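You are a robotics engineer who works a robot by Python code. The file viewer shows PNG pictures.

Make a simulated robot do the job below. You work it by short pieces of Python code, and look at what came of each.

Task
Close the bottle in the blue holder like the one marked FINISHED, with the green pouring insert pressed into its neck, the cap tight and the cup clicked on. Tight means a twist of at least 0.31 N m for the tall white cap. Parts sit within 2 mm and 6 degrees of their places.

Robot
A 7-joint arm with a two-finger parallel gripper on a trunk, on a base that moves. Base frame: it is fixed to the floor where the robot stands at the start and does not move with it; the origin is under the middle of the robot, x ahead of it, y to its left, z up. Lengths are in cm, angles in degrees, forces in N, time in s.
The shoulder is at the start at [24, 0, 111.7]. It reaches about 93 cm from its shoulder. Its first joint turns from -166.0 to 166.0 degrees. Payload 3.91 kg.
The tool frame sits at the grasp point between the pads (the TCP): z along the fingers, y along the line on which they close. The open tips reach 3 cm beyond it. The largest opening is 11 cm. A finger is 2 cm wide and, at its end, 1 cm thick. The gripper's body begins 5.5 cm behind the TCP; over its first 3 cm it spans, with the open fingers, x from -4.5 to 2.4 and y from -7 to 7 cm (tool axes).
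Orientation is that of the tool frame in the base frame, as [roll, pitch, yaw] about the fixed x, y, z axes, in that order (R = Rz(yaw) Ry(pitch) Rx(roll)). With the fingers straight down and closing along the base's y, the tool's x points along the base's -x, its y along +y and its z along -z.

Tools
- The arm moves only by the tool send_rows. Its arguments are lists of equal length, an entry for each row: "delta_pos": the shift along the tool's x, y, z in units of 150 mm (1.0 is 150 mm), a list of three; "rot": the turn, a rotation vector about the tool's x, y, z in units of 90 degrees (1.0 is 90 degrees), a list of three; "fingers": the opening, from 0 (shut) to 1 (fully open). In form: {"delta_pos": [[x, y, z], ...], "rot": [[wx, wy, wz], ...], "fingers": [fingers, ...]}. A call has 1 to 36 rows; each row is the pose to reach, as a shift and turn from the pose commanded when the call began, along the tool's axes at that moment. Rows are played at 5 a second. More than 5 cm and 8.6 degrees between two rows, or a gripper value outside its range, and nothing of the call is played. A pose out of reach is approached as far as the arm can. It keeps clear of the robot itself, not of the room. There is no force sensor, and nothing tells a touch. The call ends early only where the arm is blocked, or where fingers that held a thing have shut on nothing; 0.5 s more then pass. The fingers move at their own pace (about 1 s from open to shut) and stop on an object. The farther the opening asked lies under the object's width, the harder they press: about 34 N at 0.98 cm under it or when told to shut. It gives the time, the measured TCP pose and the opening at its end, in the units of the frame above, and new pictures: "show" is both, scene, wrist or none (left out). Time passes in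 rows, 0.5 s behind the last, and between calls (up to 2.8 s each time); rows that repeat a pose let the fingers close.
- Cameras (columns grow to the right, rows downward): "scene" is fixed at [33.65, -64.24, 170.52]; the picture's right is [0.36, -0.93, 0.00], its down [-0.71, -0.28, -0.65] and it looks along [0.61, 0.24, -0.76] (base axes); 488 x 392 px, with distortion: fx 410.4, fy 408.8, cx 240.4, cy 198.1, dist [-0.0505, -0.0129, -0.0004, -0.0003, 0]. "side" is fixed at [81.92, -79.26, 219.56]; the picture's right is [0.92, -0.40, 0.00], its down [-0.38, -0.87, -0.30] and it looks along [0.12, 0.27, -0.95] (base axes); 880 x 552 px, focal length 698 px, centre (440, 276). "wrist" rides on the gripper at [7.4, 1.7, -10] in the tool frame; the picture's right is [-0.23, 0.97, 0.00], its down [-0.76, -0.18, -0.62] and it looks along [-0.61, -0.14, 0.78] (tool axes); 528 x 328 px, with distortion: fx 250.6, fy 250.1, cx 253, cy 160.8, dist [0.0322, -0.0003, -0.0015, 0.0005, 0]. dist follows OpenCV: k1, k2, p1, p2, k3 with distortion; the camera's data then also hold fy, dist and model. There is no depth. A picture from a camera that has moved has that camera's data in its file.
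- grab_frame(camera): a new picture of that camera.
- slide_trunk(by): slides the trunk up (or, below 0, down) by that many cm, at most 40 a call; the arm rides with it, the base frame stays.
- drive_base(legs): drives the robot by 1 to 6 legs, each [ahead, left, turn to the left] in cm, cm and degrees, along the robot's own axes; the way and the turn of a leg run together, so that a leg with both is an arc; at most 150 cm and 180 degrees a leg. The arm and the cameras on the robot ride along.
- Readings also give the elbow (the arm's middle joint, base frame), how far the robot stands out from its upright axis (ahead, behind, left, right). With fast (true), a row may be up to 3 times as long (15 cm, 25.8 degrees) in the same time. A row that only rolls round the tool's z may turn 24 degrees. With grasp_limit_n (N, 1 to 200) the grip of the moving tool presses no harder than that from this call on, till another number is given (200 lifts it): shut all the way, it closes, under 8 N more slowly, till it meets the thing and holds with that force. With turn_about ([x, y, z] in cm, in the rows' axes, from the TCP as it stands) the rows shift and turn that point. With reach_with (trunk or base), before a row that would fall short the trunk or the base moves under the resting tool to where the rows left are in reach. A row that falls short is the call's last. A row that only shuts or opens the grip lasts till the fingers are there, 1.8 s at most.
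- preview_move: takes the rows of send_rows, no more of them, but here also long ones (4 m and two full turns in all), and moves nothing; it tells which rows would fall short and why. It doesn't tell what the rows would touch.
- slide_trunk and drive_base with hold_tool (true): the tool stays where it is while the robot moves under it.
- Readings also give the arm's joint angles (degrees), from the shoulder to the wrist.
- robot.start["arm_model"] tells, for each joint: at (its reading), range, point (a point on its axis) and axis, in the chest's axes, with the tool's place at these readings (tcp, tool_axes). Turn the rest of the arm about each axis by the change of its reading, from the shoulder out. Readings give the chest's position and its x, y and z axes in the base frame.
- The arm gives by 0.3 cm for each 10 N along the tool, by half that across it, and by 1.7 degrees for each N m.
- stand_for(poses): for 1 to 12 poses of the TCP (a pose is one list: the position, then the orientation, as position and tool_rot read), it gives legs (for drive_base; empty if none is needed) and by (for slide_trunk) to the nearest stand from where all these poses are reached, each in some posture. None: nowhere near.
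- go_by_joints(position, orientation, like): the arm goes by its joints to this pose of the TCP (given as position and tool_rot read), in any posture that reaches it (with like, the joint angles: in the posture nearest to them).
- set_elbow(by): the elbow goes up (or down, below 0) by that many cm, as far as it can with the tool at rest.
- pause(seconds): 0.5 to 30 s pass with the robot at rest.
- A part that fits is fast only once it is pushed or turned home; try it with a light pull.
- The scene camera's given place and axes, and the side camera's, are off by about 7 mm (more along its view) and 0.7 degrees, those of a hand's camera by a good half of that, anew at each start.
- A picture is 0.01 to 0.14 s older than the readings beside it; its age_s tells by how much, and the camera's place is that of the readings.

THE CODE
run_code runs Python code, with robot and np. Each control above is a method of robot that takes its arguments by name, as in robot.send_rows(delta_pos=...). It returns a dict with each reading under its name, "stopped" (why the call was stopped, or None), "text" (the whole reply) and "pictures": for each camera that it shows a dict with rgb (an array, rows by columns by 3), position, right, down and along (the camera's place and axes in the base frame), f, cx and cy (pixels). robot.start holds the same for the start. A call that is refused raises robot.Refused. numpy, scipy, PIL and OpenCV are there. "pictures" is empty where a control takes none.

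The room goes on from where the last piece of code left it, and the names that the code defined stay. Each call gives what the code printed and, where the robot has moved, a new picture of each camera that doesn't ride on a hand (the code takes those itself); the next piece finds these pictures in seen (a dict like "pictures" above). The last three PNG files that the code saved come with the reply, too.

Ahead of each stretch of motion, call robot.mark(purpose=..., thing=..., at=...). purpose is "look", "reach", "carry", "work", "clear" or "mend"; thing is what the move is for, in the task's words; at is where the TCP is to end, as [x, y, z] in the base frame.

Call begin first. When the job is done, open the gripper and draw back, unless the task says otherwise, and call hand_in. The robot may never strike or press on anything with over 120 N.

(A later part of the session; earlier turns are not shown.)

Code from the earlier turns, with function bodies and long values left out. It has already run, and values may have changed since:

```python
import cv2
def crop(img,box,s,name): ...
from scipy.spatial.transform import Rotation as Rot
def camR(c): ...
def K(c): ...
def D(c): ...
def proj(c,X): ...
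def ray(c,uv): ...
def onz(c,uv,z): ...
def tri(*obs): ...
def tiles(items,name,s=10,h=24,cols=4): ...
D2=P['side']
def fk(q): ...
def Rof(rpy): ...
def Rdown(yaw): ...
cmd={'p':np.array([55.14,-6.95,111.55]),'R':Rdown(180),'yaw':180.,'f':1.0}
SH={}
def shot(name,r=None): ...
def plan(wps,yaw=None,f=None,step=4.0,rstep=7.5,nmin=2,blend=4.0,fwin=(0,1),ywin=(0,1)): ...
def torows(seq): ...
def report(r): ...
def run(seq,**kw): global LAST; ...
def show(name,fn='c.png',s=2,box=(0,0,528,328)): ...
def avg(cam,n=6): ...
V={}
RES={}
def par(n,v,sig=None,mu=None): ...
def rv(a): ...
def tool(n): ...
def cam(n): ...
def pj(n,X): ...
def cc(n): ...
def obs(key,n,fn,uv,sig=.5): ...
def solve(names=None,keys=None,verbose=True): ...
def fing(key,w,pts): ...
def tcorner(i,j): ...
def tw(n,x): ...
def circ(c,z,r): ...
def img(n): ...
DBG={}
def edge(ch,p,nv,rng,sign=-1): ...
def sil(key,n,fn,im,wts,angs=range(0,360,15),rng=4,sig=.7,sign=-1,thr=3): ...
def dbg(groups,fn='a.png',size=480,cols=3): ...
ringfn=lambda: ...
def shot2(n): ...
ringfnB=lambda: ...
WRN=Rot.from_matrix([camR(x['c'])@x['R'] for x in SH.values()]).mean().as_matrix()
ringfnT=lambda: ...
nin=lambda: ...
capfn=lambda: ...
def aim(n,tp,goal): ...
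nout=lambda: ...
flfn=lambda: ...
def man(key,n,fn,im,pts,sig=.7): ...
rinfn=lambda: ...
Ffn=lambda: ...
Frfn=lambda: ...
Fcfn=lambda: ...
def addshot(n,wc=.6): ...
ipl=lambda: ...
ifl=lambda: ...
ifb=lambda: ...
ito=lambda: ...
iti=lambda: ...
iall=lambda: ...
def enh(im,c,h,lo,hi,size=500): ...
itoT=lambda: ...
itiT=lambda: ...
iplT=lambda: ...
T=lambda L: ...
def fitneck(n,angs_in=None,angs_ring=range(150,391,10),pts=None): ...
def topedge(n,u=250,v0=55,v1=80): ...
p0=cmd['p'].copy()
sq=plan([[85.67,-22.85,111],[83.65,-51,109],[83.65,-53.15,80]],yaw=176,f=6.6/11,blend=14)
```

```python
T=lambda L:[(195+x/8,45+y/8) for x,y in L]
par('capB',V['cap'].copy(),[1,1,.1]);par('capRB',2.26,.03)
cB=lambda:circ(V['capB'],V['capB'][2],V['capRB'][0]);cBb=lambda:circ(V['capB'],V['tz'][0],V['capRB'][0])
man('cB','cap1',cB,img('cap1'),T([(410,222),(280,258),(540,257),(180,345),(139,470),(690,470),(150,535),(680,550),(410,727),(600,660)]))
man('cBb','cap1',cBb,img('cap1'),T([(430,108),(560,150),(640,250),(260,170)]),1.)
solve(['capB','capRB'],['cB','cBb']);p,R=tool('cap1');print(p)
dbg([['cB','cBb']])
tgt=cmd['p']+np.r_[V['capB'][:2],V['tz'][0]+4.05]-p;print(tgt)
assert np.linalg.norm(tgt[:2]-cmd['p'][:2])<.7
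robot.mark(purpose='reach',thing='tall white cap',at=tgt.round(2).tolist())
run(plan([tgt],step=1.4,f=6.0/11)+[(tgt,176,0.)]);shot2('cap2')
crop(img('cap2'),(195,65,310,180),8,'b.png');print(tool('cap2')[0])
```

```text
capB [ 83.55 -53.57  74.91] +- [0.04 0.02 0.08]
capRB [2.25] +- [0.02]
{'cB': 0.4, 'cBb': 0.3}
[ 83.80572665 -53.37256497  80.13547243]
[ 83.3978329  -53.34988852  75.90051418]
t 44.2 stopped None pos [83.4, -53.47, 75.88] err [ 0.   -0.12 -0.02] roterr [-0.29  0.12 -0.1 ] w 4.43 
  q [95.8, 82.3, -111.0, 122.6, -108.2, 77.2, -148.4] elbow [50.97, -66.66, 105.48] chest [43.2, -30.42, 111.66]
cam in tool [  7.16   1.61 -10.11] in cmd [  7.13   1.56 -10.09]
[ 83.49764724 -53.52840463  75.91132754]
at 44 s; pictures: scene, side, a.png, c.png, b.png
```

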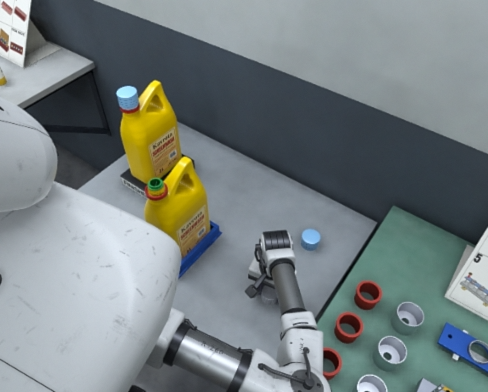

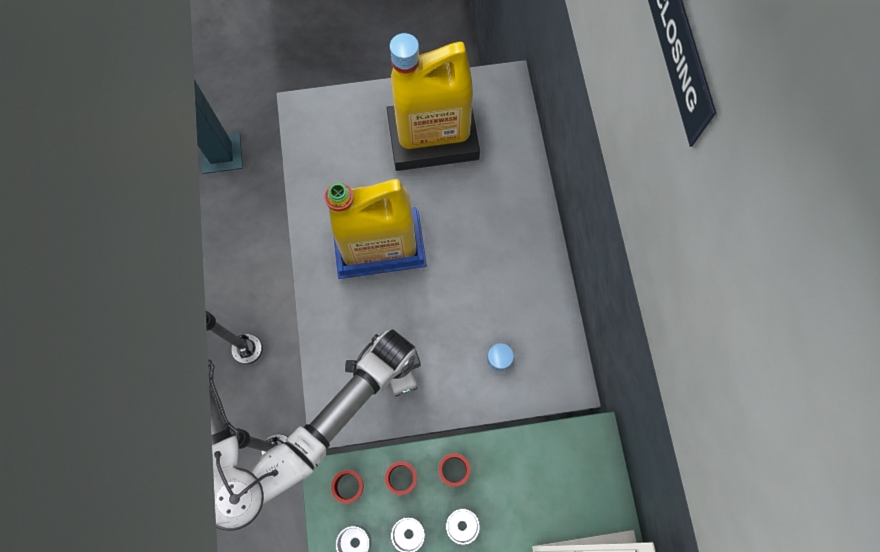

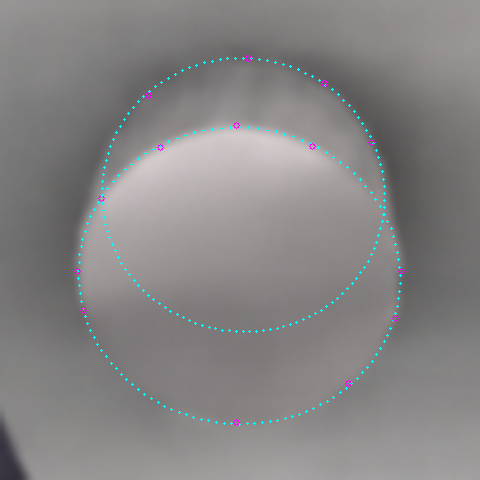

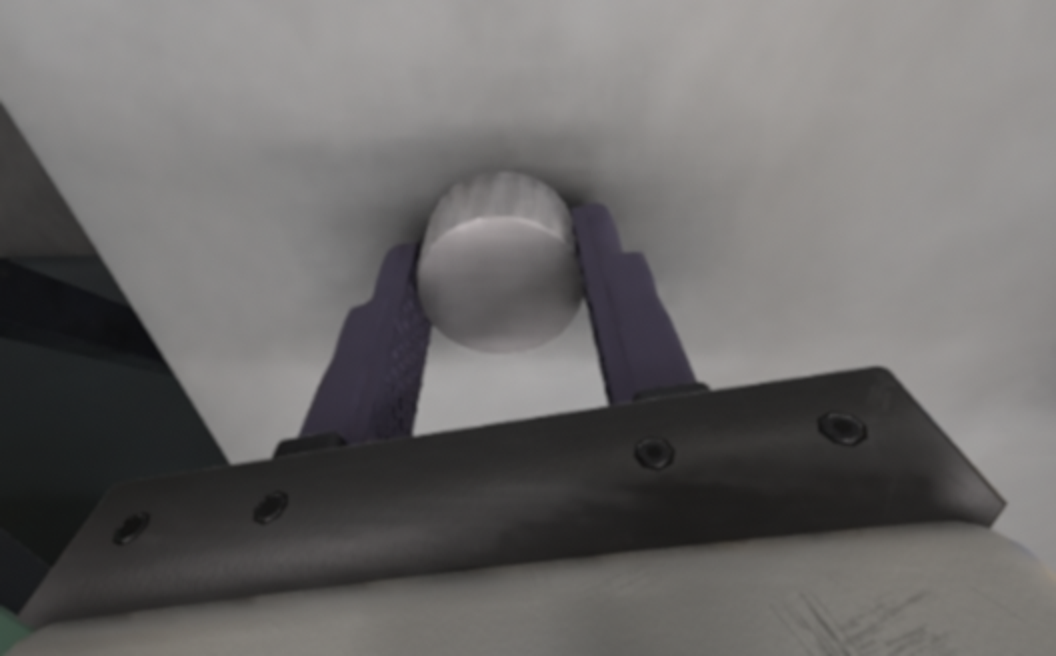

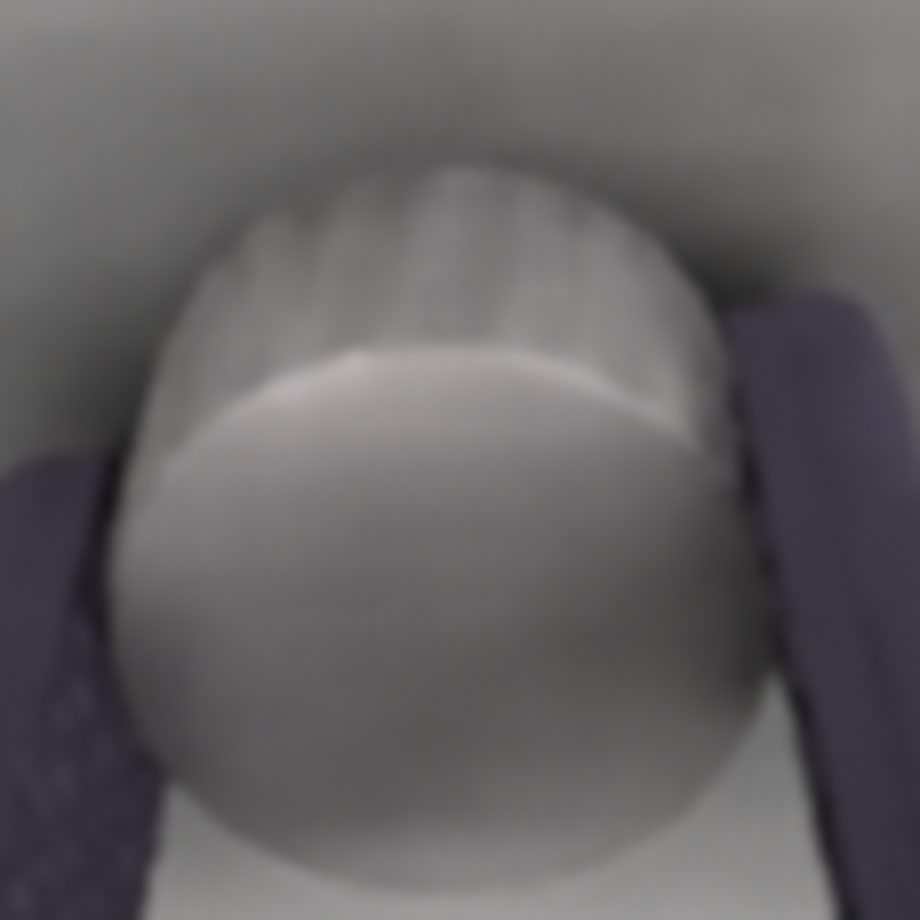

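```python
def torows(seq):
    R0=cmd['R']
    return dict(delta_pos=[(R0.T@(p-cmd['p'])/15).tolist() for p,y,f in seq],
                rot=[[0,0,float(-(y-cmd['yaw'])/90)] for p,y,f in seq],
                fingers=[float(np.clip(f,0,1)) for p,y,f in seq])
T=lambda L:[(195+x/8,65+y/8) for x,y in L]
par('capT',[0,0,1.0],[1,1,.1]);par('capH',2.93,.08)
cT=lambda:circ(V['capT'],V['capT'][2],V['capRB'][0]);cTb=lambda:circ(V['capT'],V['capT'][2]+V['capH'][0],V['capRB'][0])
man('cT','tool',cT,img('cap2'),T([(440,341),(290,373),(610,378),(108,600),(135,725),(230,838),(450,897),(650,835),(765,690)]))
man('cTb','tool',cTb,img('cap2'),T([(450,163),(620,215),(700,300),(260,222),(185,310)]),1.)
solve(['capT','capH','capRB'],['cT','cTb'])
robot.mark(purpose='carry',thing='tall white cap',at=[85.68,-23.0,105.2])
sq=plan([[83.5,-53.2,112],[85.7,-22.85,113],[85.7,-22.85,111]],yaw=238,blend=15)
print(len(sq),robot.preview_move(**torows(sq))['text'])
run(sq);shot2('cap3')
crop(img('cap3'),(195,30,310,160),8,'b.png')
```

```text
capT [-0.04 -0.    1.06] +- [0.06 0.02 0.09]
capH [2.88] +- [0.07]
capRB [2.24] +- [0.02]
{'cT': 0.4, 'cTb': 0.4}
21 every row is in reach
t 48.7 stopped None pos [85.63, -22.99, 110.89] err [-0.07 -0.14 -0.11] roterr [-0.12  0.19 -0.2 ] w 4.43 
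  q [51.6, 106.9, -63.9, 126.2, -60.4, 99.8, -159.5] elbow [75.34, -56.57, 123.69] chest [43.21, -30.41, 111.65]
cam in tool [  7.24   1.74 -10.07] in cmd [ 7.36  1.73 -9.99]
at 49 s; pictures: scene, side, c.png, b.png
```

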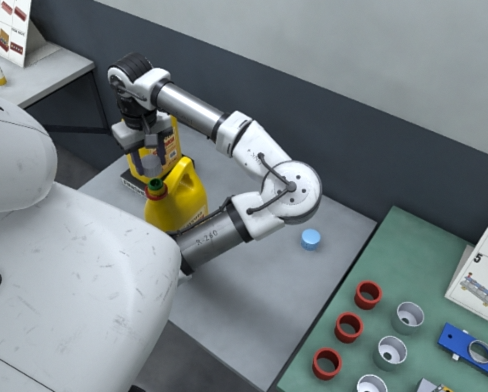

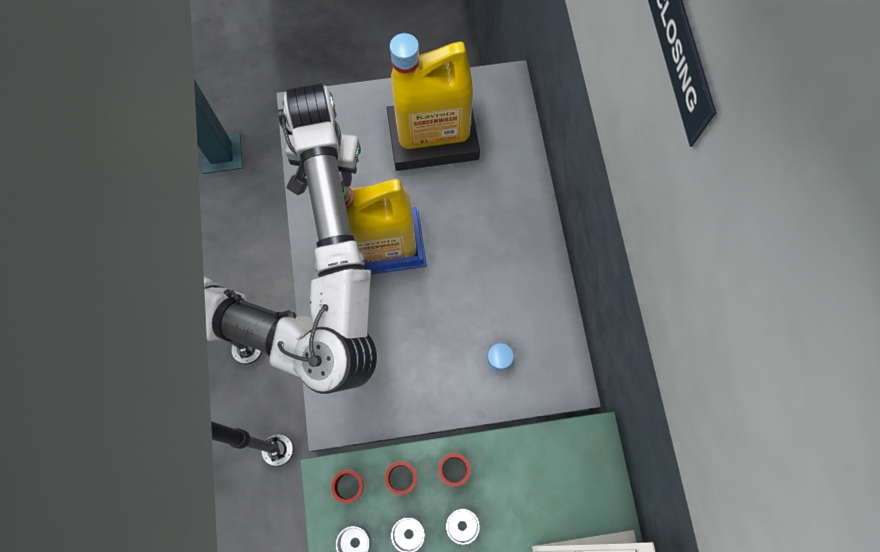

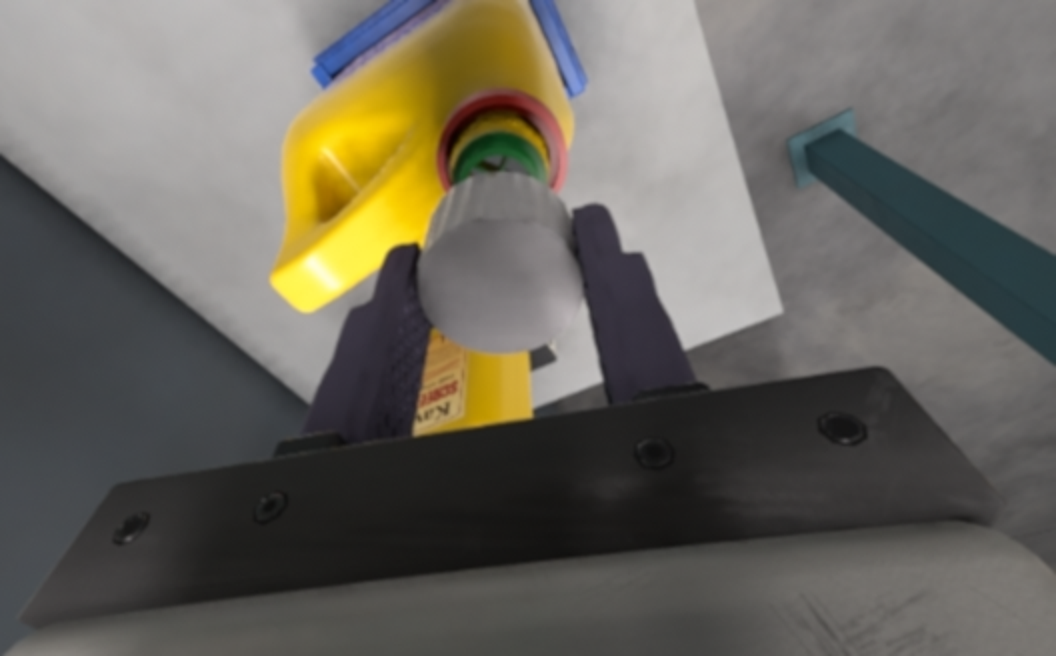

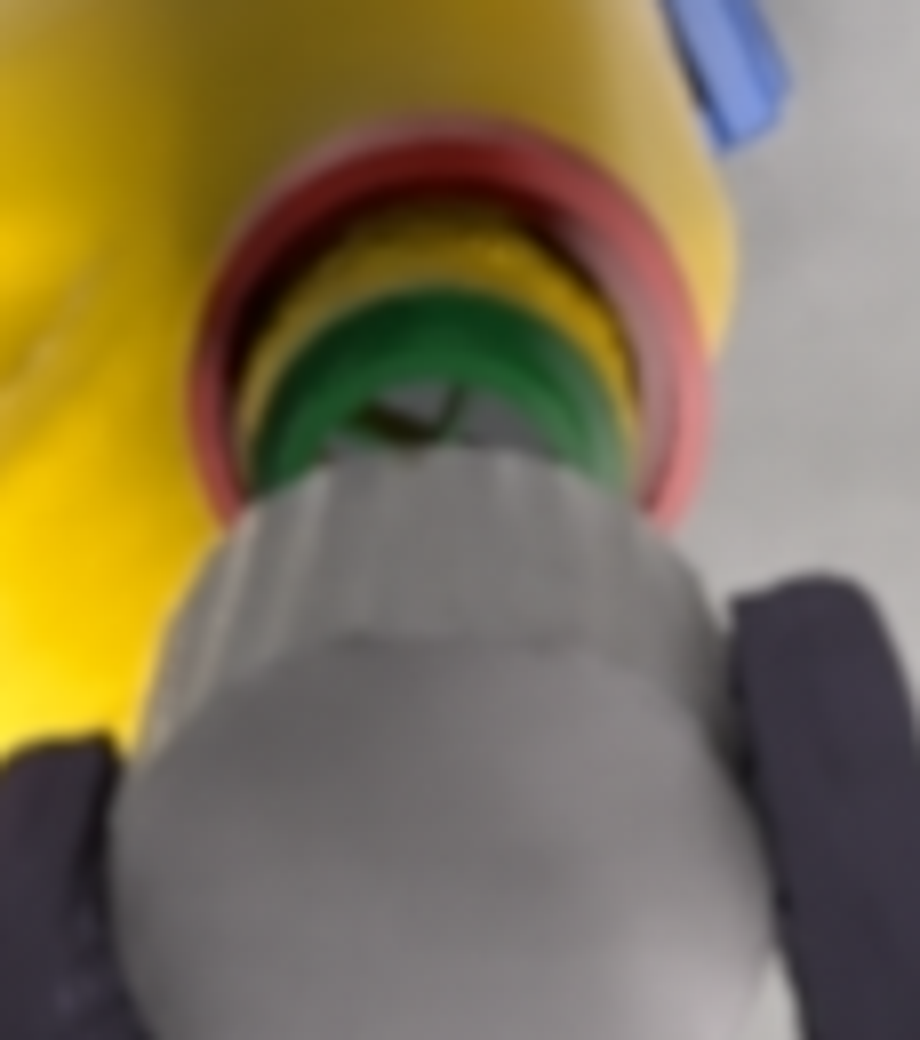

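```python
par('nb',[85.68,-23.0]);par('rr',2.67,.03)
rg=lambda:np.vstack([circ(V['nb'],99.84+z,V['rr'][0]) for z in(0,V['ringd'][1])])
fg=lambda:np.vstack([circ(V['nb'],102.21+z,1.8) for z in(0,.25)])
for it in range(2):
    sil('r3','cap3',rg,img('cap3'),[-.4,1,-.3],rng=4,sign=1,angs=range(160,381,10),sig=.5)
    sil('g3','cap3',fg,img('cap3'),[1,0,0],rng=3,sign=1,angs=range(190,341,10),sig=.5)
    solve(['nb','rr'],['r3','g3'],verbose=it)
cb=V['capT']+[0,0,V['capH'][0]]
print('tool',tool('cap3')[0].round(2),'cap bottom',tw('cap3',cb).round(2),'cmd',cmd['p'])
SS=avg('scene')
DBG['x1']=('scene',lambda:tw('cap3',cTb()),SS,[]);DBG['x2']=('scene',rg,SS,[])
dbg([['r3','g3'],['x1','x2']],size=650)
```

```text
nb [ 85.69 -22.87] +- [0.01 0.01]
rr [2.66] +- [0.01]
{'r3': 2.0, 'g3': 1.1}
tool [ 85.65 -22.92 110.91] cap bottom [ 85.66 -22.9  106.97] cmd [ 85.7  -22.85 111.  ]
at 49 s; pictures: a.png
```

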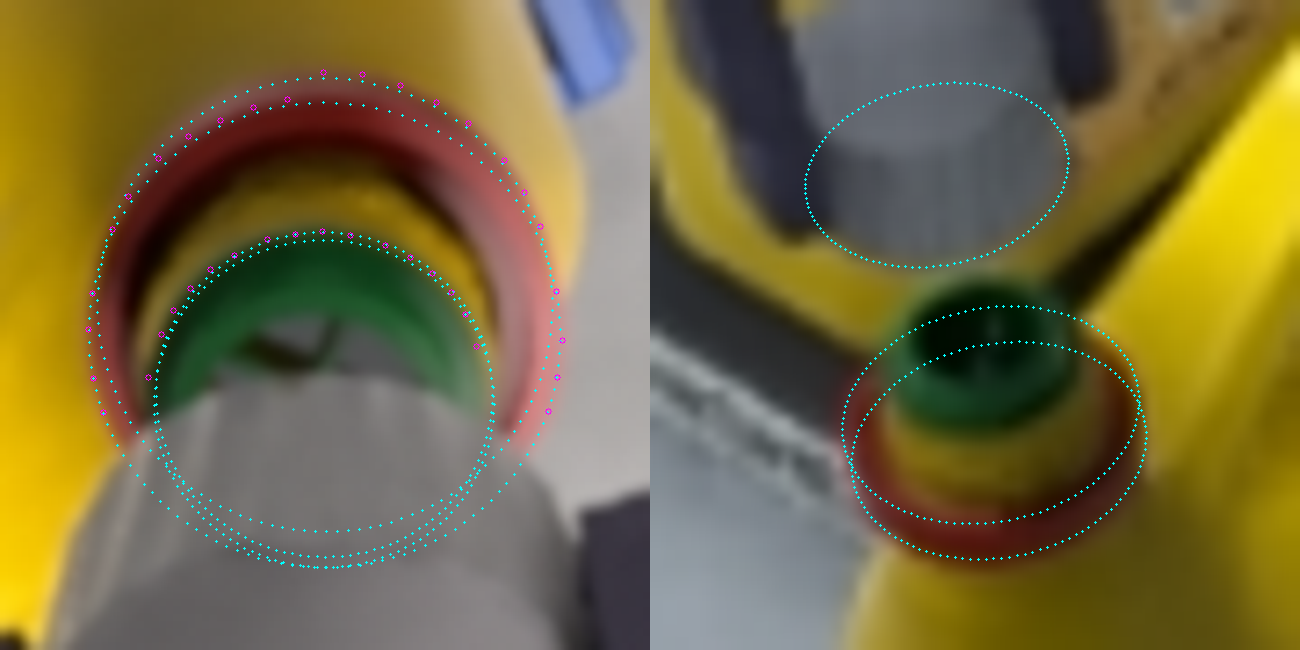

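```python
p0=cmd['p'].copy()+[.02,0,0]
run([(np.r_[p0[:2],z],238,0) for z in(110.2,108.8,107.5,106.6,106.1,105.7)]);shot2('cap4')
crop(img('cap4'),(195,45,310,175),8,'b.png');print(tool('cap4')[0])
tiles([(avg('scene'),(155,185))],'a.png',s=14,h=20,cols=1)
```

```text
t 50.2 stopped None pos [85.74, -23.02, 105.82] err [ 0.02 -0.17  0.12] roterr [-0.17  0.11 -0.2 ] w 4.43 
  q [51.9, 103.2, -70.0, 130.5, -66.7, 96.2, -158.5] elbow [75.73, -57.28, 120.86] chest [43.21, -30.42, 111.65]
cam in tool [  7.31   1.67 -10.06] in cmd [  7.41   1.59 -10.21]
[ 85.77033276 -23.01872633 105.83121064]
at 50 s; pictures: scene, side, c.png, b.png, a.png
```

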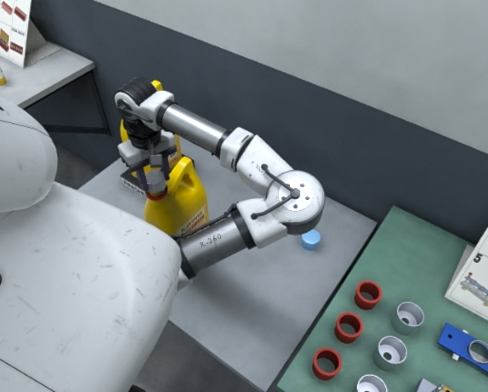

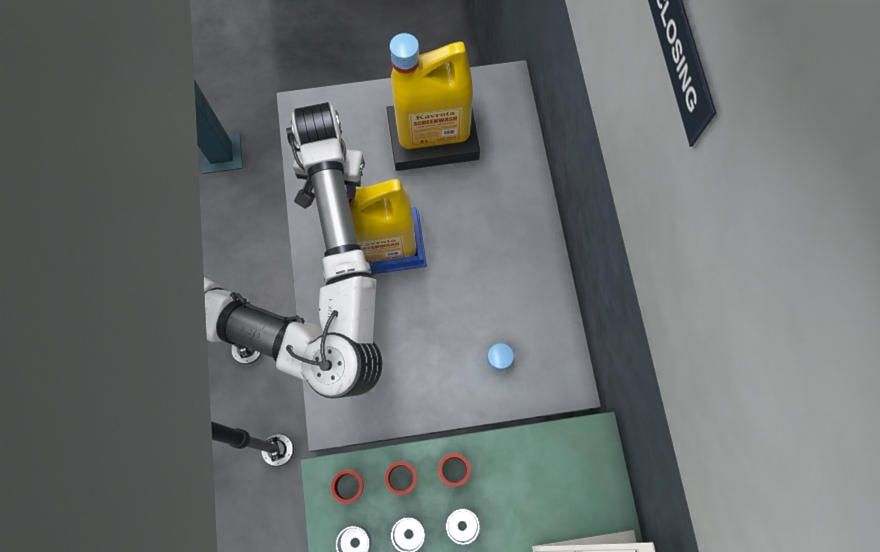

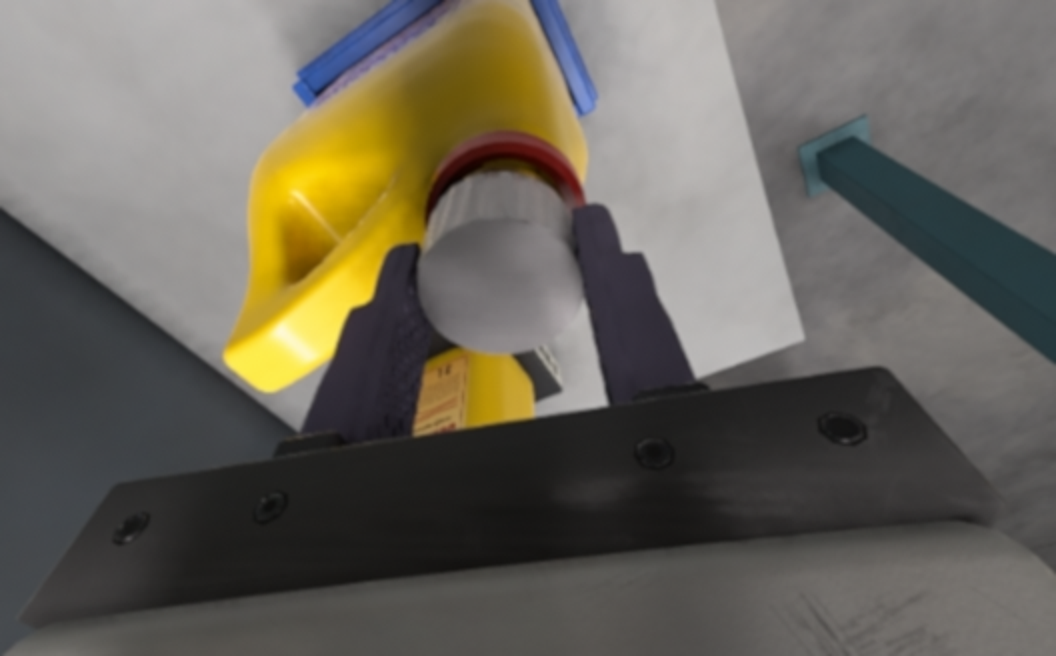

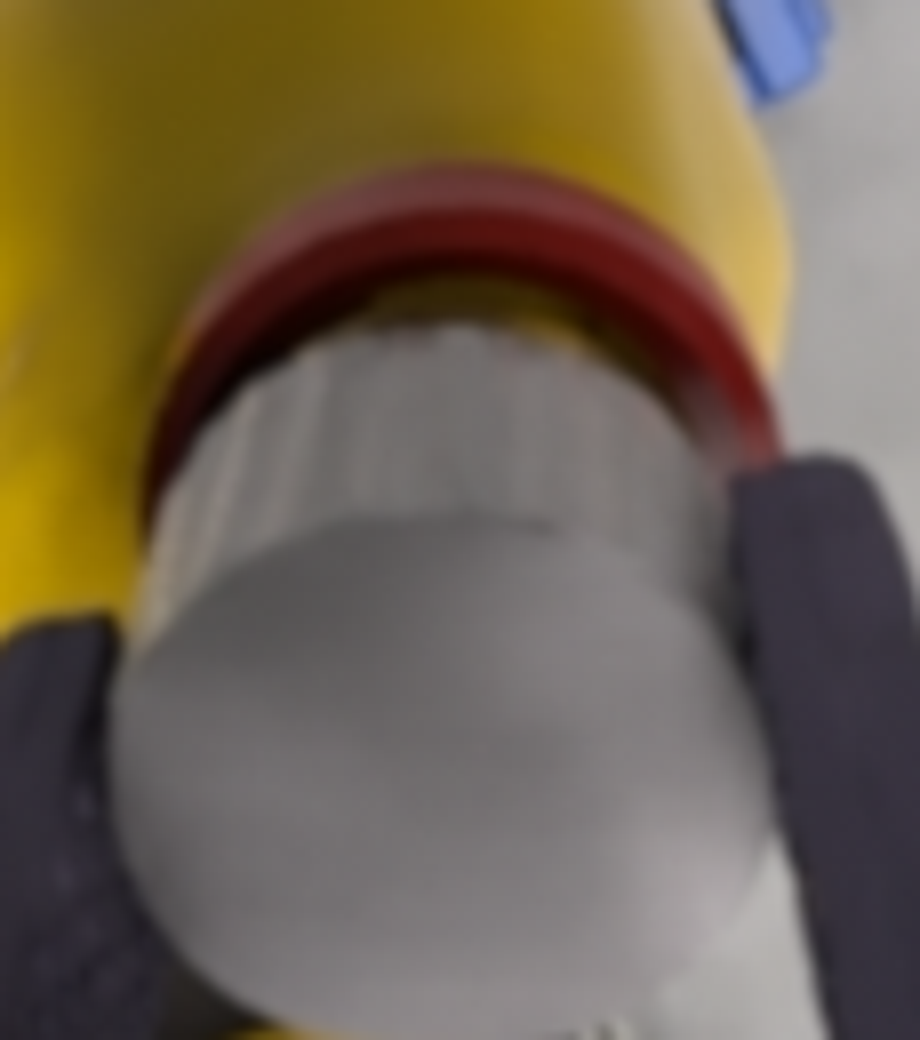

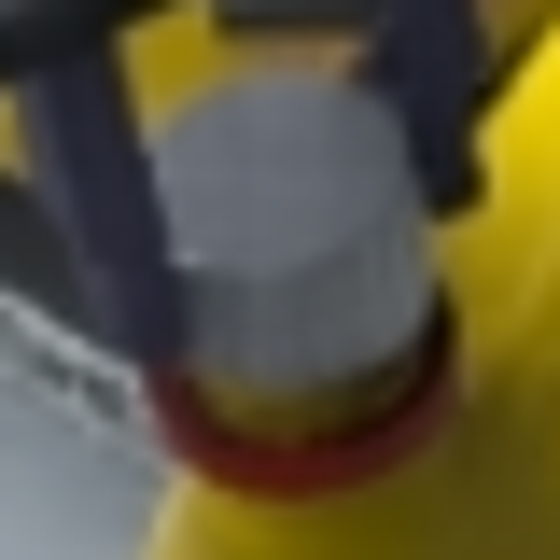

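```python
T=lambda L:[(195+x/8,45+y/8) for x,y in L]
def chk(n,angs=range(185,341,10),wts=(0,1,-.6)):
    V['nb']=tool(n)[0][:2].copy()
    for it in range(2):
        sil('rk',n,rg,img(n),wts,rng=5,sign=1,angs=angs,sig=.5,thr=1.5);solve(['nb'],['rk'],verbose=False)
    print('neck',V['nb'].round(2),'rms',np.sqrt(np.mean(RES['rk']()**2)).round(1),'part',tw(n,cb).round(2));return V['nb']-tw(n,cb)[:2]
d=chk('cap4');dbg(['rk'],fn='a.png');print(d)
d=np.clip(d,-.15,.15)*.8
p0=cmd['p'].copy()+np.r_[d,0]
run([(np.r_[p0[:2],z],238,0) for z in(105.55,105.3,105.1)]);shot2('cap5')
crop(img('cap5'),(195,45,310,175),8,'b.png');print(tool('cap5')[0],chk('cap5'))
```

```text
neck [ 85.65 -22.88] rms 1.7 part [ 85.78 -23.   101.89]
[-0.12745881  0.11525077]
t 51.1 stopped None pos [85.68, -23.01, 105.13] err [ 0.06 -0.25  0.03] roterr [-0.29  0.3  -0.2 ] w 4.43 
  q [51.6, 103.0, -70.8, 131.0, -67.4, 95.8, -158.0] elbow [76.12, -57.4, 120.88] chest [43.21, -30.44, 111.66]
cam in tool [  7.28   1.84 -10.  ] in cmd [  7.39   1.67 -10.08]
neck [ 85.58 -22.97] rms 1.8 part [ 85.65 -22.93 101.16]
[ 85.64526632 -22.94319012 105.1049015 ] [-0.07365366 -0.03282733]
at 51 s; pictures: scene, side, a.png, c.png, b.png
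```

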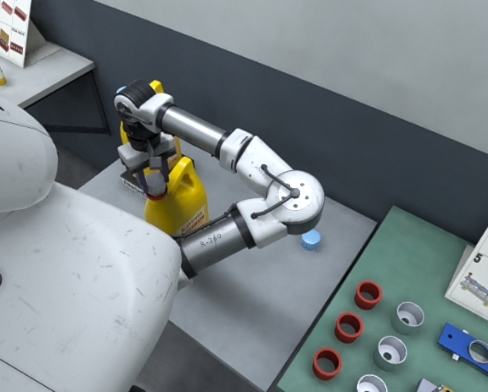

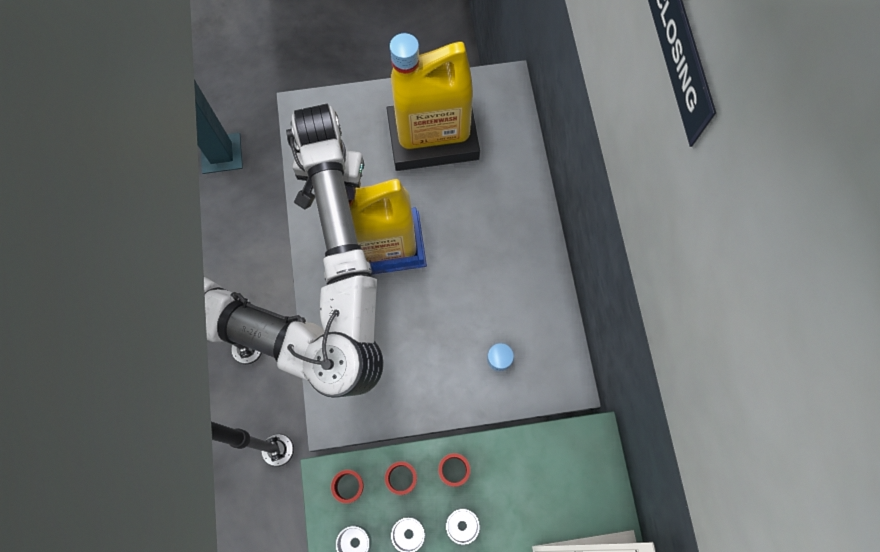

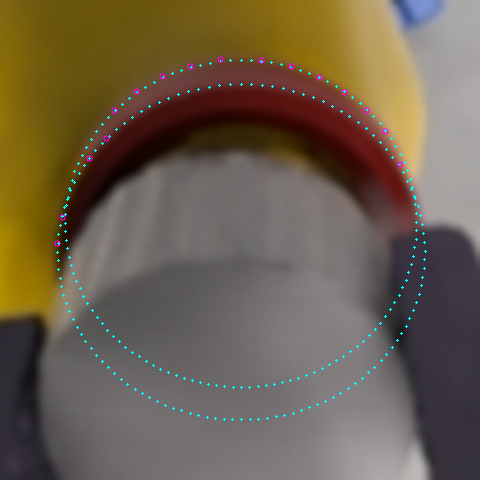

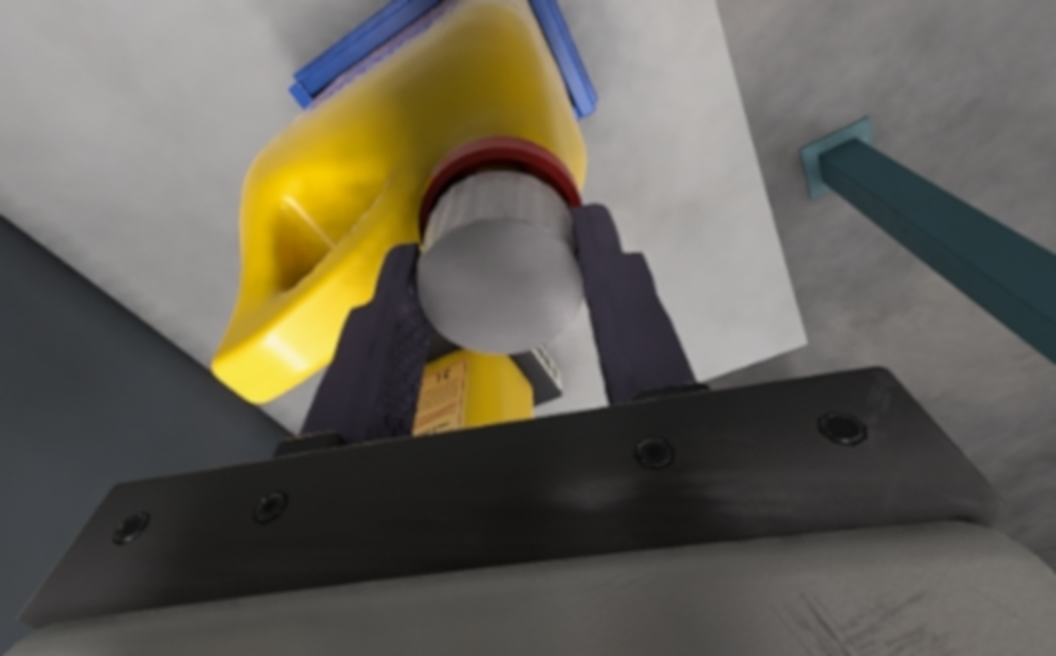

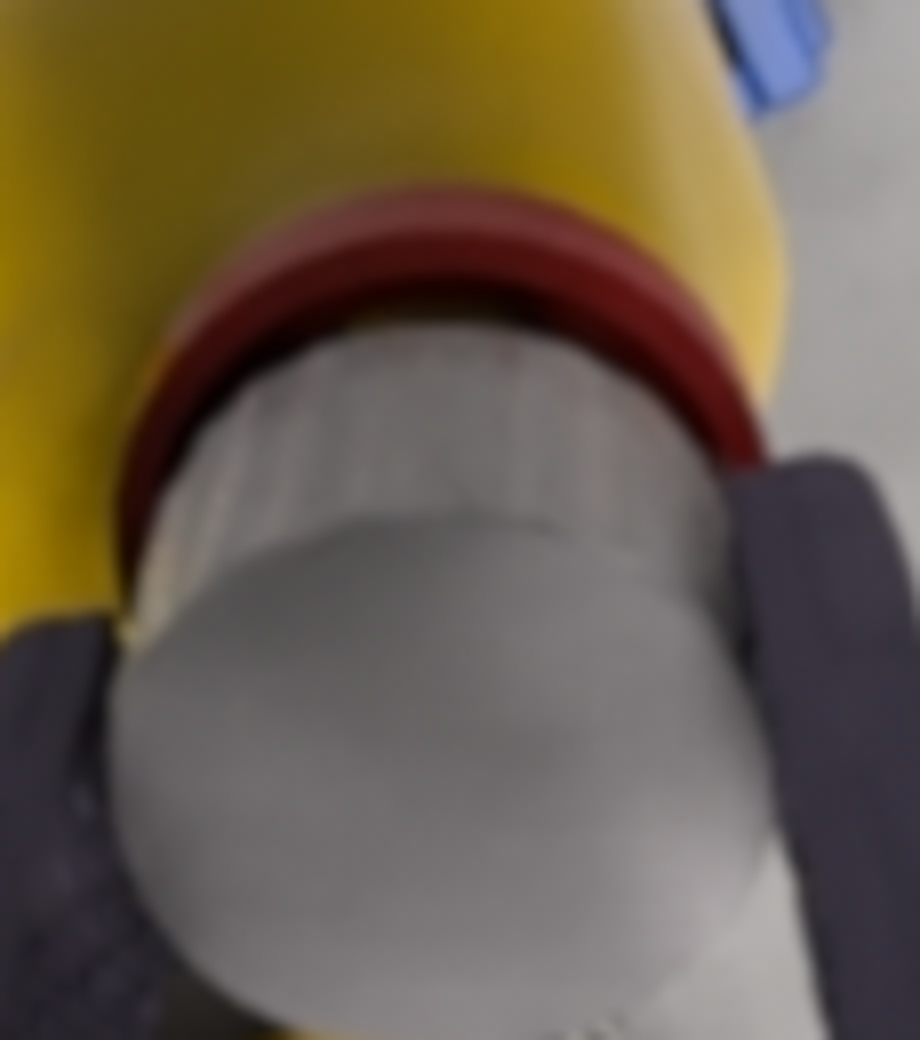

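```python
p0=cmd['p'].copy()+[0,-.03,0]
run([(np.r_[p0[:2],z],238,0) for z in(104.9,104.7)]);shot2('cap6')
crop(img('cap6'),(195,45,310,175),8,'b.png');print(tool('cap6')[0],chk('cap6'))
print([(n,topedge(n)) for n in('cap4','cap5','cap6')])
sq=[(cmd['p'],238-a,0) for a in range(20,321,20)]
print(robot.preview_move(**torows(sq))['text'])
```

```text
t 51.6 stopped None pos [85.69, -23.0, 104.82] err [ 0.07 -0.21  0.12] roterr [-0.25  0.16 -0.3 ] w 4.43 
  q [51.7, 102.7, -71.2, 131.3, -68.0, 95.5, -158.0] elbow [76.36, -57.49, 120.82] chest [43.17, -30.43, 111.67]
cam in tool [ 7.35  1.73 -9.97] in cmd [  7.43   1.6  -10.13]
neck [ 85.63 -22.94] rms 1.9 part [ 85.71 -22.98 100.84]
[ 85.68984682 -22.99563649 104.78154068] [-0.07865777  0.0428581 ]
[('cap4', np.float64(71.125)), ('cap5', np.float64(73.875)), ('cap6', np.float64(77.0))]
every row is in reach
at 52 s; pictures: scene, side, c.png, b.png
```

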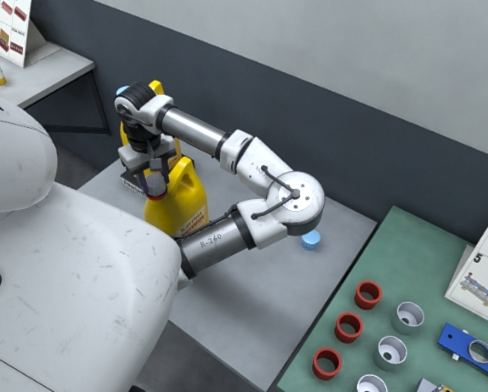

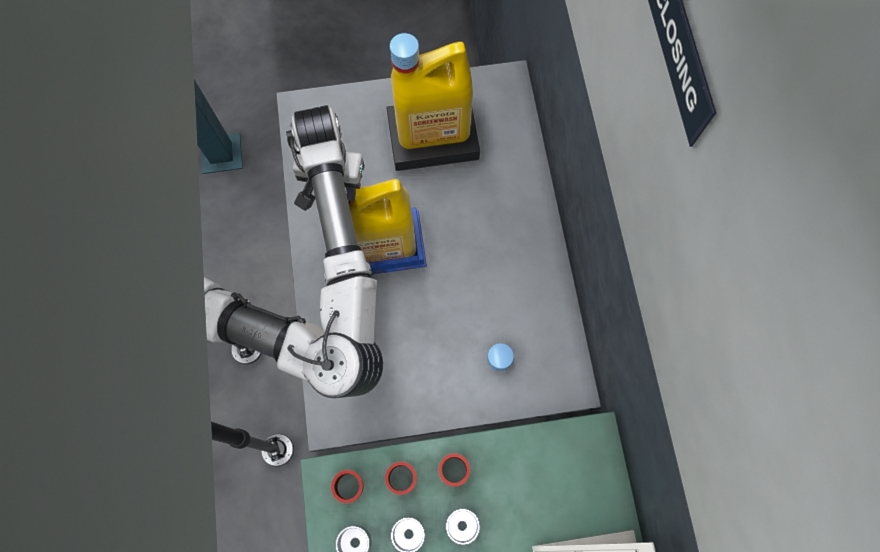

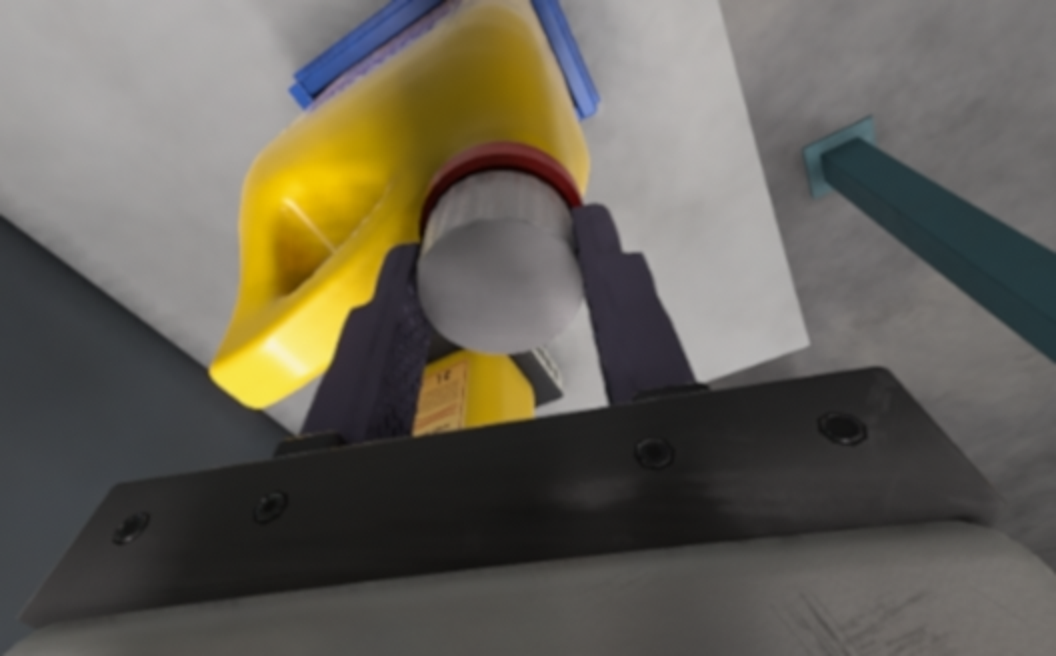

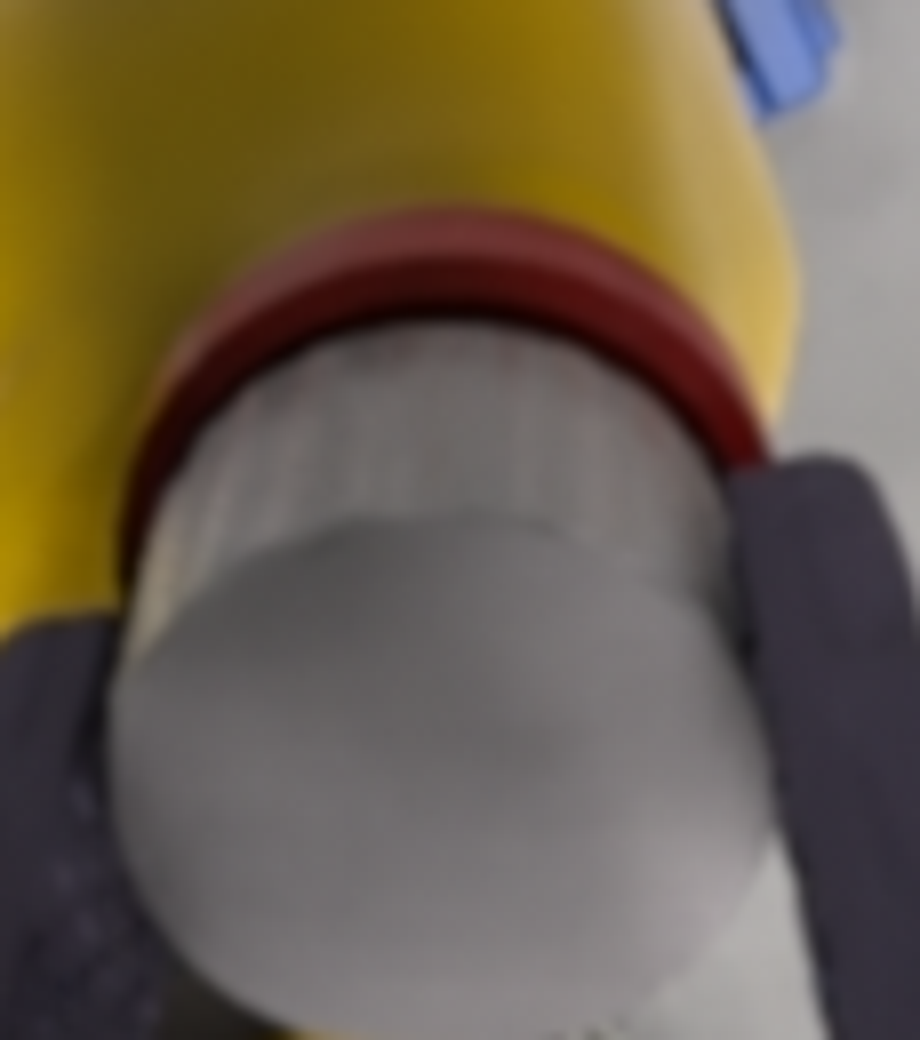

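```python
robot.mark(purpose='work',thing='tall white cap',at=[85.66,-22.98,104.45])
p0=np.r_[cmd['p'][:2],104.42]
sq=[(p0,238,0)]+[(p0,238-a,0) for a in(6,18,36,56,76,96,116,136,156,172,180)]
run(sq,grasp_limit_n=20);shot2('cap7')
crop(img('cap7'),(195,45,310,175),8,'b.png');print(tool('cap7')[0],chk('cap7'))
tiles([(SH['cap6']['side']['rgb'],(380,228)),(SH['cap7']['side']['rgb'],(380,228))],'a.png',s=6,h=56,cols=2)
```

```text
t 54.4 stopped None pos [85.68, -22.78, 104.62] err [0.06 0.01 0.2 ] roterr [ 0.08 -0.05  0.4 ] w 4.43 
  q [53.3, 107.4, -73.4, 131.4, -66.2, 90.3, 19.4] elbow [75.06, -57.4, 123.4] chest [43.21, -30.33, 111.75]
cam in tool [  7.31   1.74 -10.07] in cmd [  7.34   1.73 -10.28]
neck [ 85.52 -22.85] rms 3.2 part [ 85.66 -22.83 100.7 ]
[ 85.67879759 -22.80850022 104.63684509] [-0.13763584 -0.01776991]
at 54 s; pictures: scene, side, c.png, b.png, a.png
```

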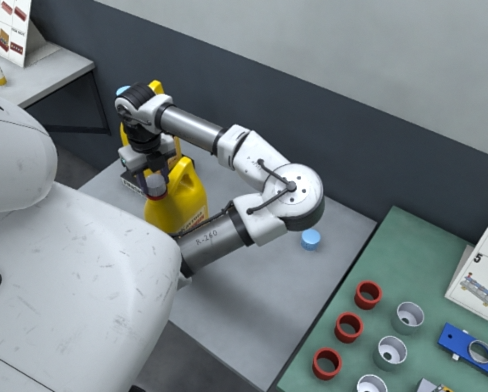

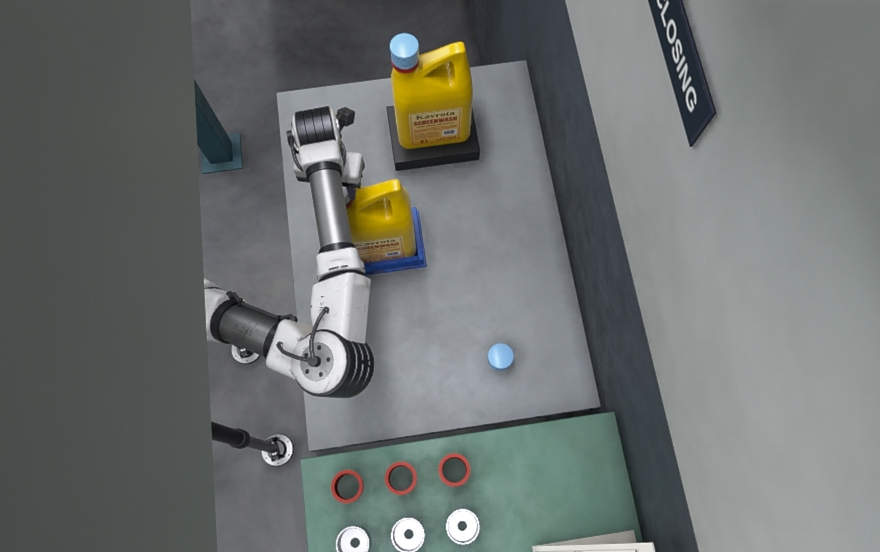

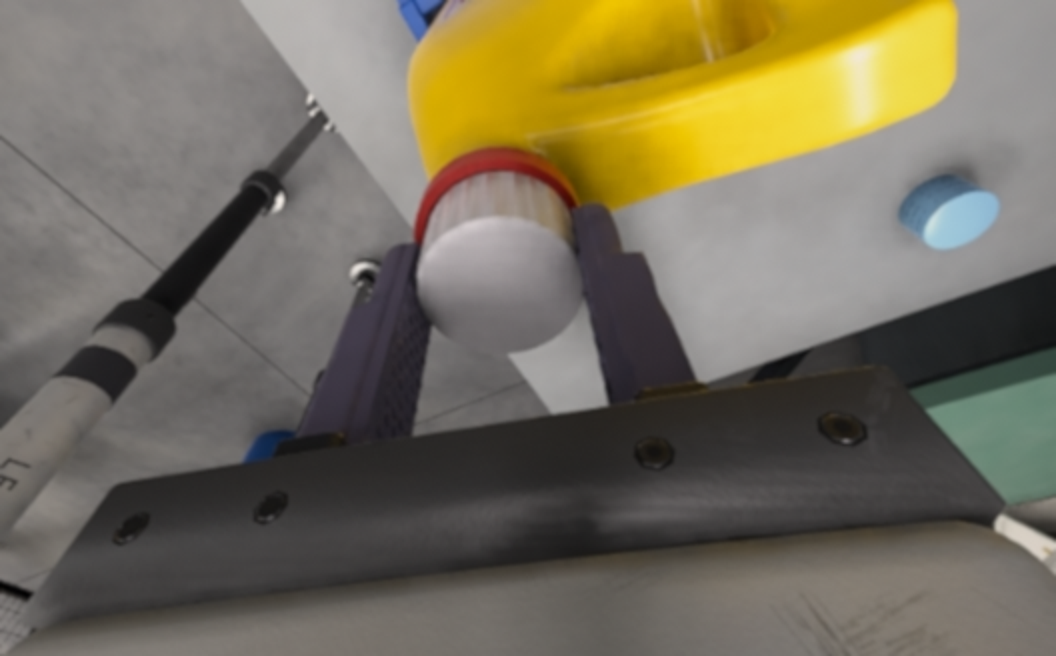

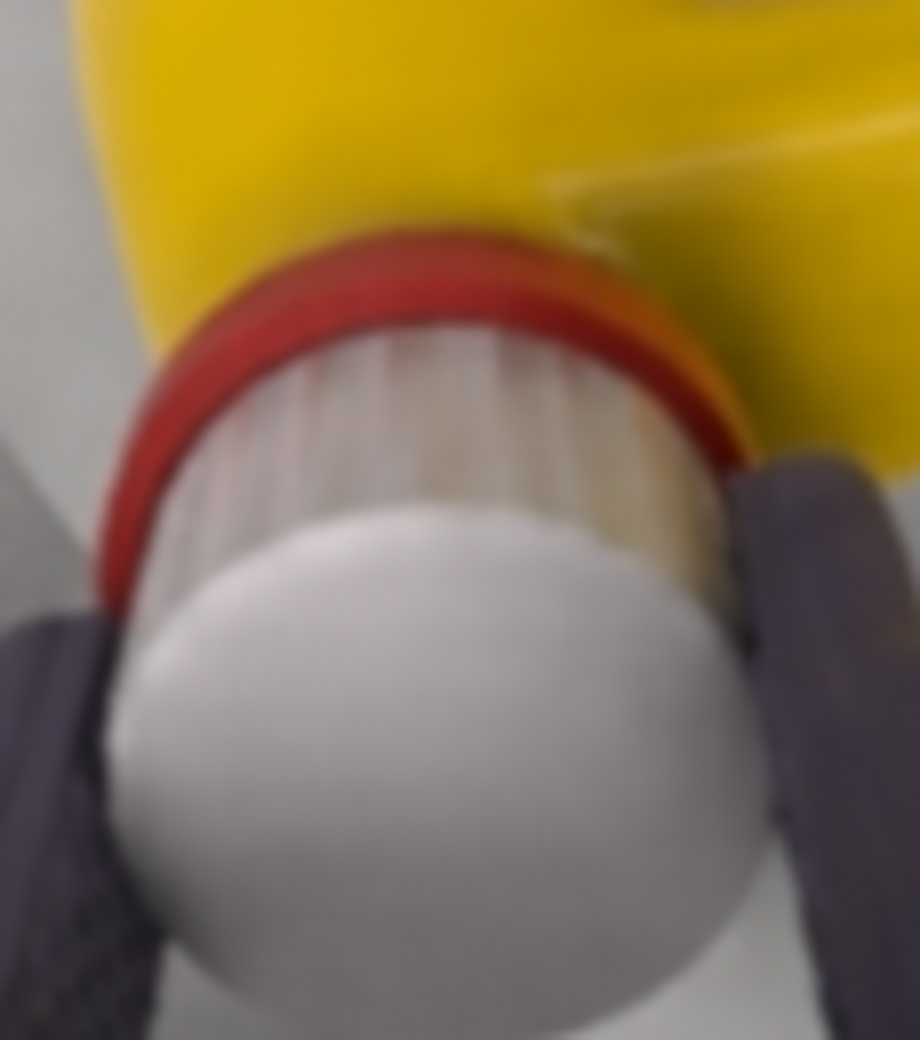

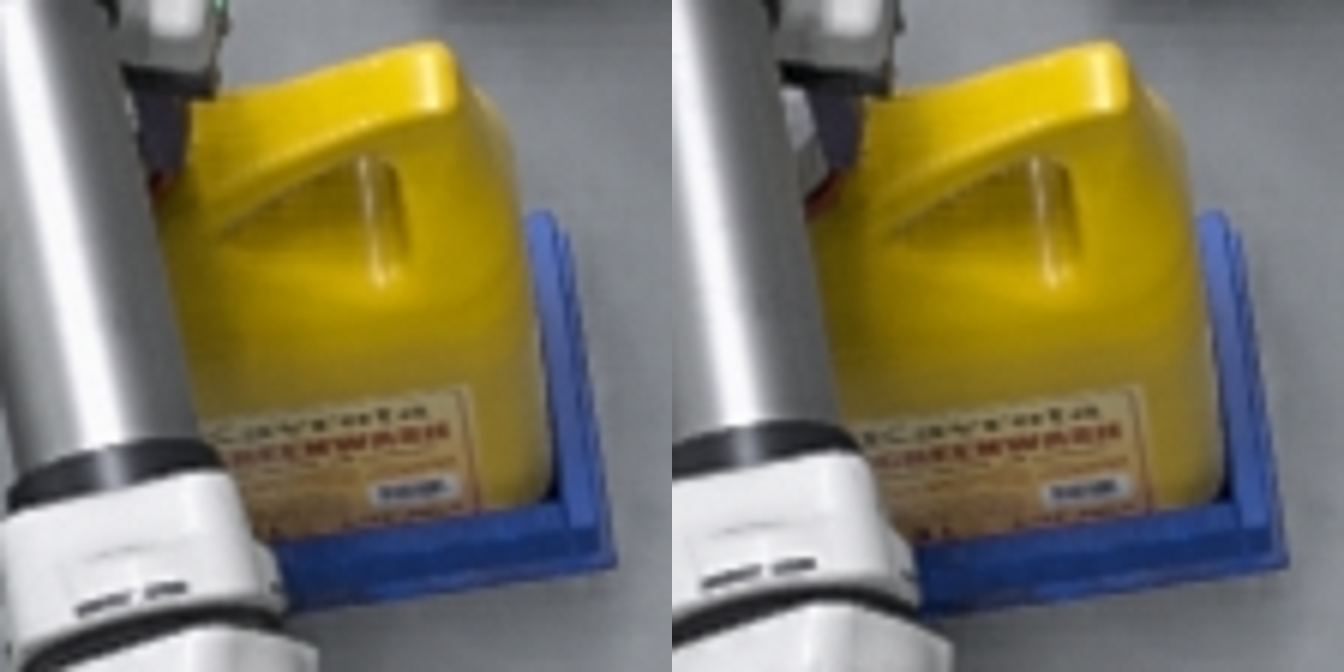

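```python
def gray(im): return (im.astype(np.float32)@np.array([.3,.59,.11],np.float32))
def shift(a,b,box):
    x0,y0,x1,y1=box;A=gray(a)[y0:y1,x0:x1];B=gray(b)
    m=cv2.matchTemplate(B[y0-12:y1+12,x0-12:x1+12],A,cv2.TM_CCOEFF_NORMED);_,_,_,l=cv2.minMaxLoc(m)
    Wm=np.array([[1,0,x0+l[0]-12],[0,1,y0+l[1]-12]],np.float32)
    try: c,Wm=cv2.findTransformECC(A,B,Wm,cv2.MOTION_TRANSLATION,(3,50,1e-5),None,1)
    except Exception: c=0
    return (Wm[:,2]-[x0,y0]).round(2),round(c,2)
def state(n):
    x=SH[n];Rc=camR(x['c']).T@WRN
    print(n,'yaw err read/cam',Rot.from_matrix(x['R']@x['cR'].T).as_rotvec(degrees=True)[2].round(2),Rot.from_matrix(Rc@x['cR'].T).as_rotvec(degrees=True)[2].round(2),'tool',tool(n)[0].round(2),
      'handle',shift(D2['rgb'],x['side']['rgb'],(382,175,408,200)),'holder',shift(D2['rgb'],x['side']['rgb'],(417,252,432,272)))
for n in('cap6','cap7'):state(n)
p0=np.r_[cmd['p'][:2]+[0,-.06],104.36];y0=cmd['yaw']
run([(p0,y0-a,0) for a in(7,22,40,58,72,80)]);shot2('cap8');state('cap8')
crop(img('cap8'),(195,55,310,185),6,'b.png')
```

```text
cap6 yaw err read/cam -0.3 -0.27 tool [ 85.69 -23.   104.78] handle (array([-0.15, -0.21]), 0.99) holder (array([-0.1 ,  0.13]), 0.99)
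cap7 yaw err read/cam 0.4 0.46 tool [ 85.68 -22.81 104.64] handle (array([-0.17, -0.18]), 0.99) holder (array([-0.08,  0.11]), 0.99)
t 56.0 stopped None pos [85.63, -22.95, 104.58] err [ 0.01 -0.1   0.22] roterr [ 0.06 -0.13  0.  ] w 4.43 
  q [54.3, 110.0, -74.4, 131.5, -65.1, 87.8, 98.4] elbow [74.35, -57.34, 124.94] chest [43.22, -30.32, 111.72]
cam in tool [ 7.5   1.66 -9.97] in cmd [  7.53   1.77 -10.2 ]
cap8 yaw err read/cam 0.0 0.12 tool [ 85.73 -22.96 104.54] handle (array([-0.1 , -0.26]), 0.98) holder (array([-0.07,  0.13]), 0.99)
at 56 s; pictures: scene, side, c.png, b.png
```

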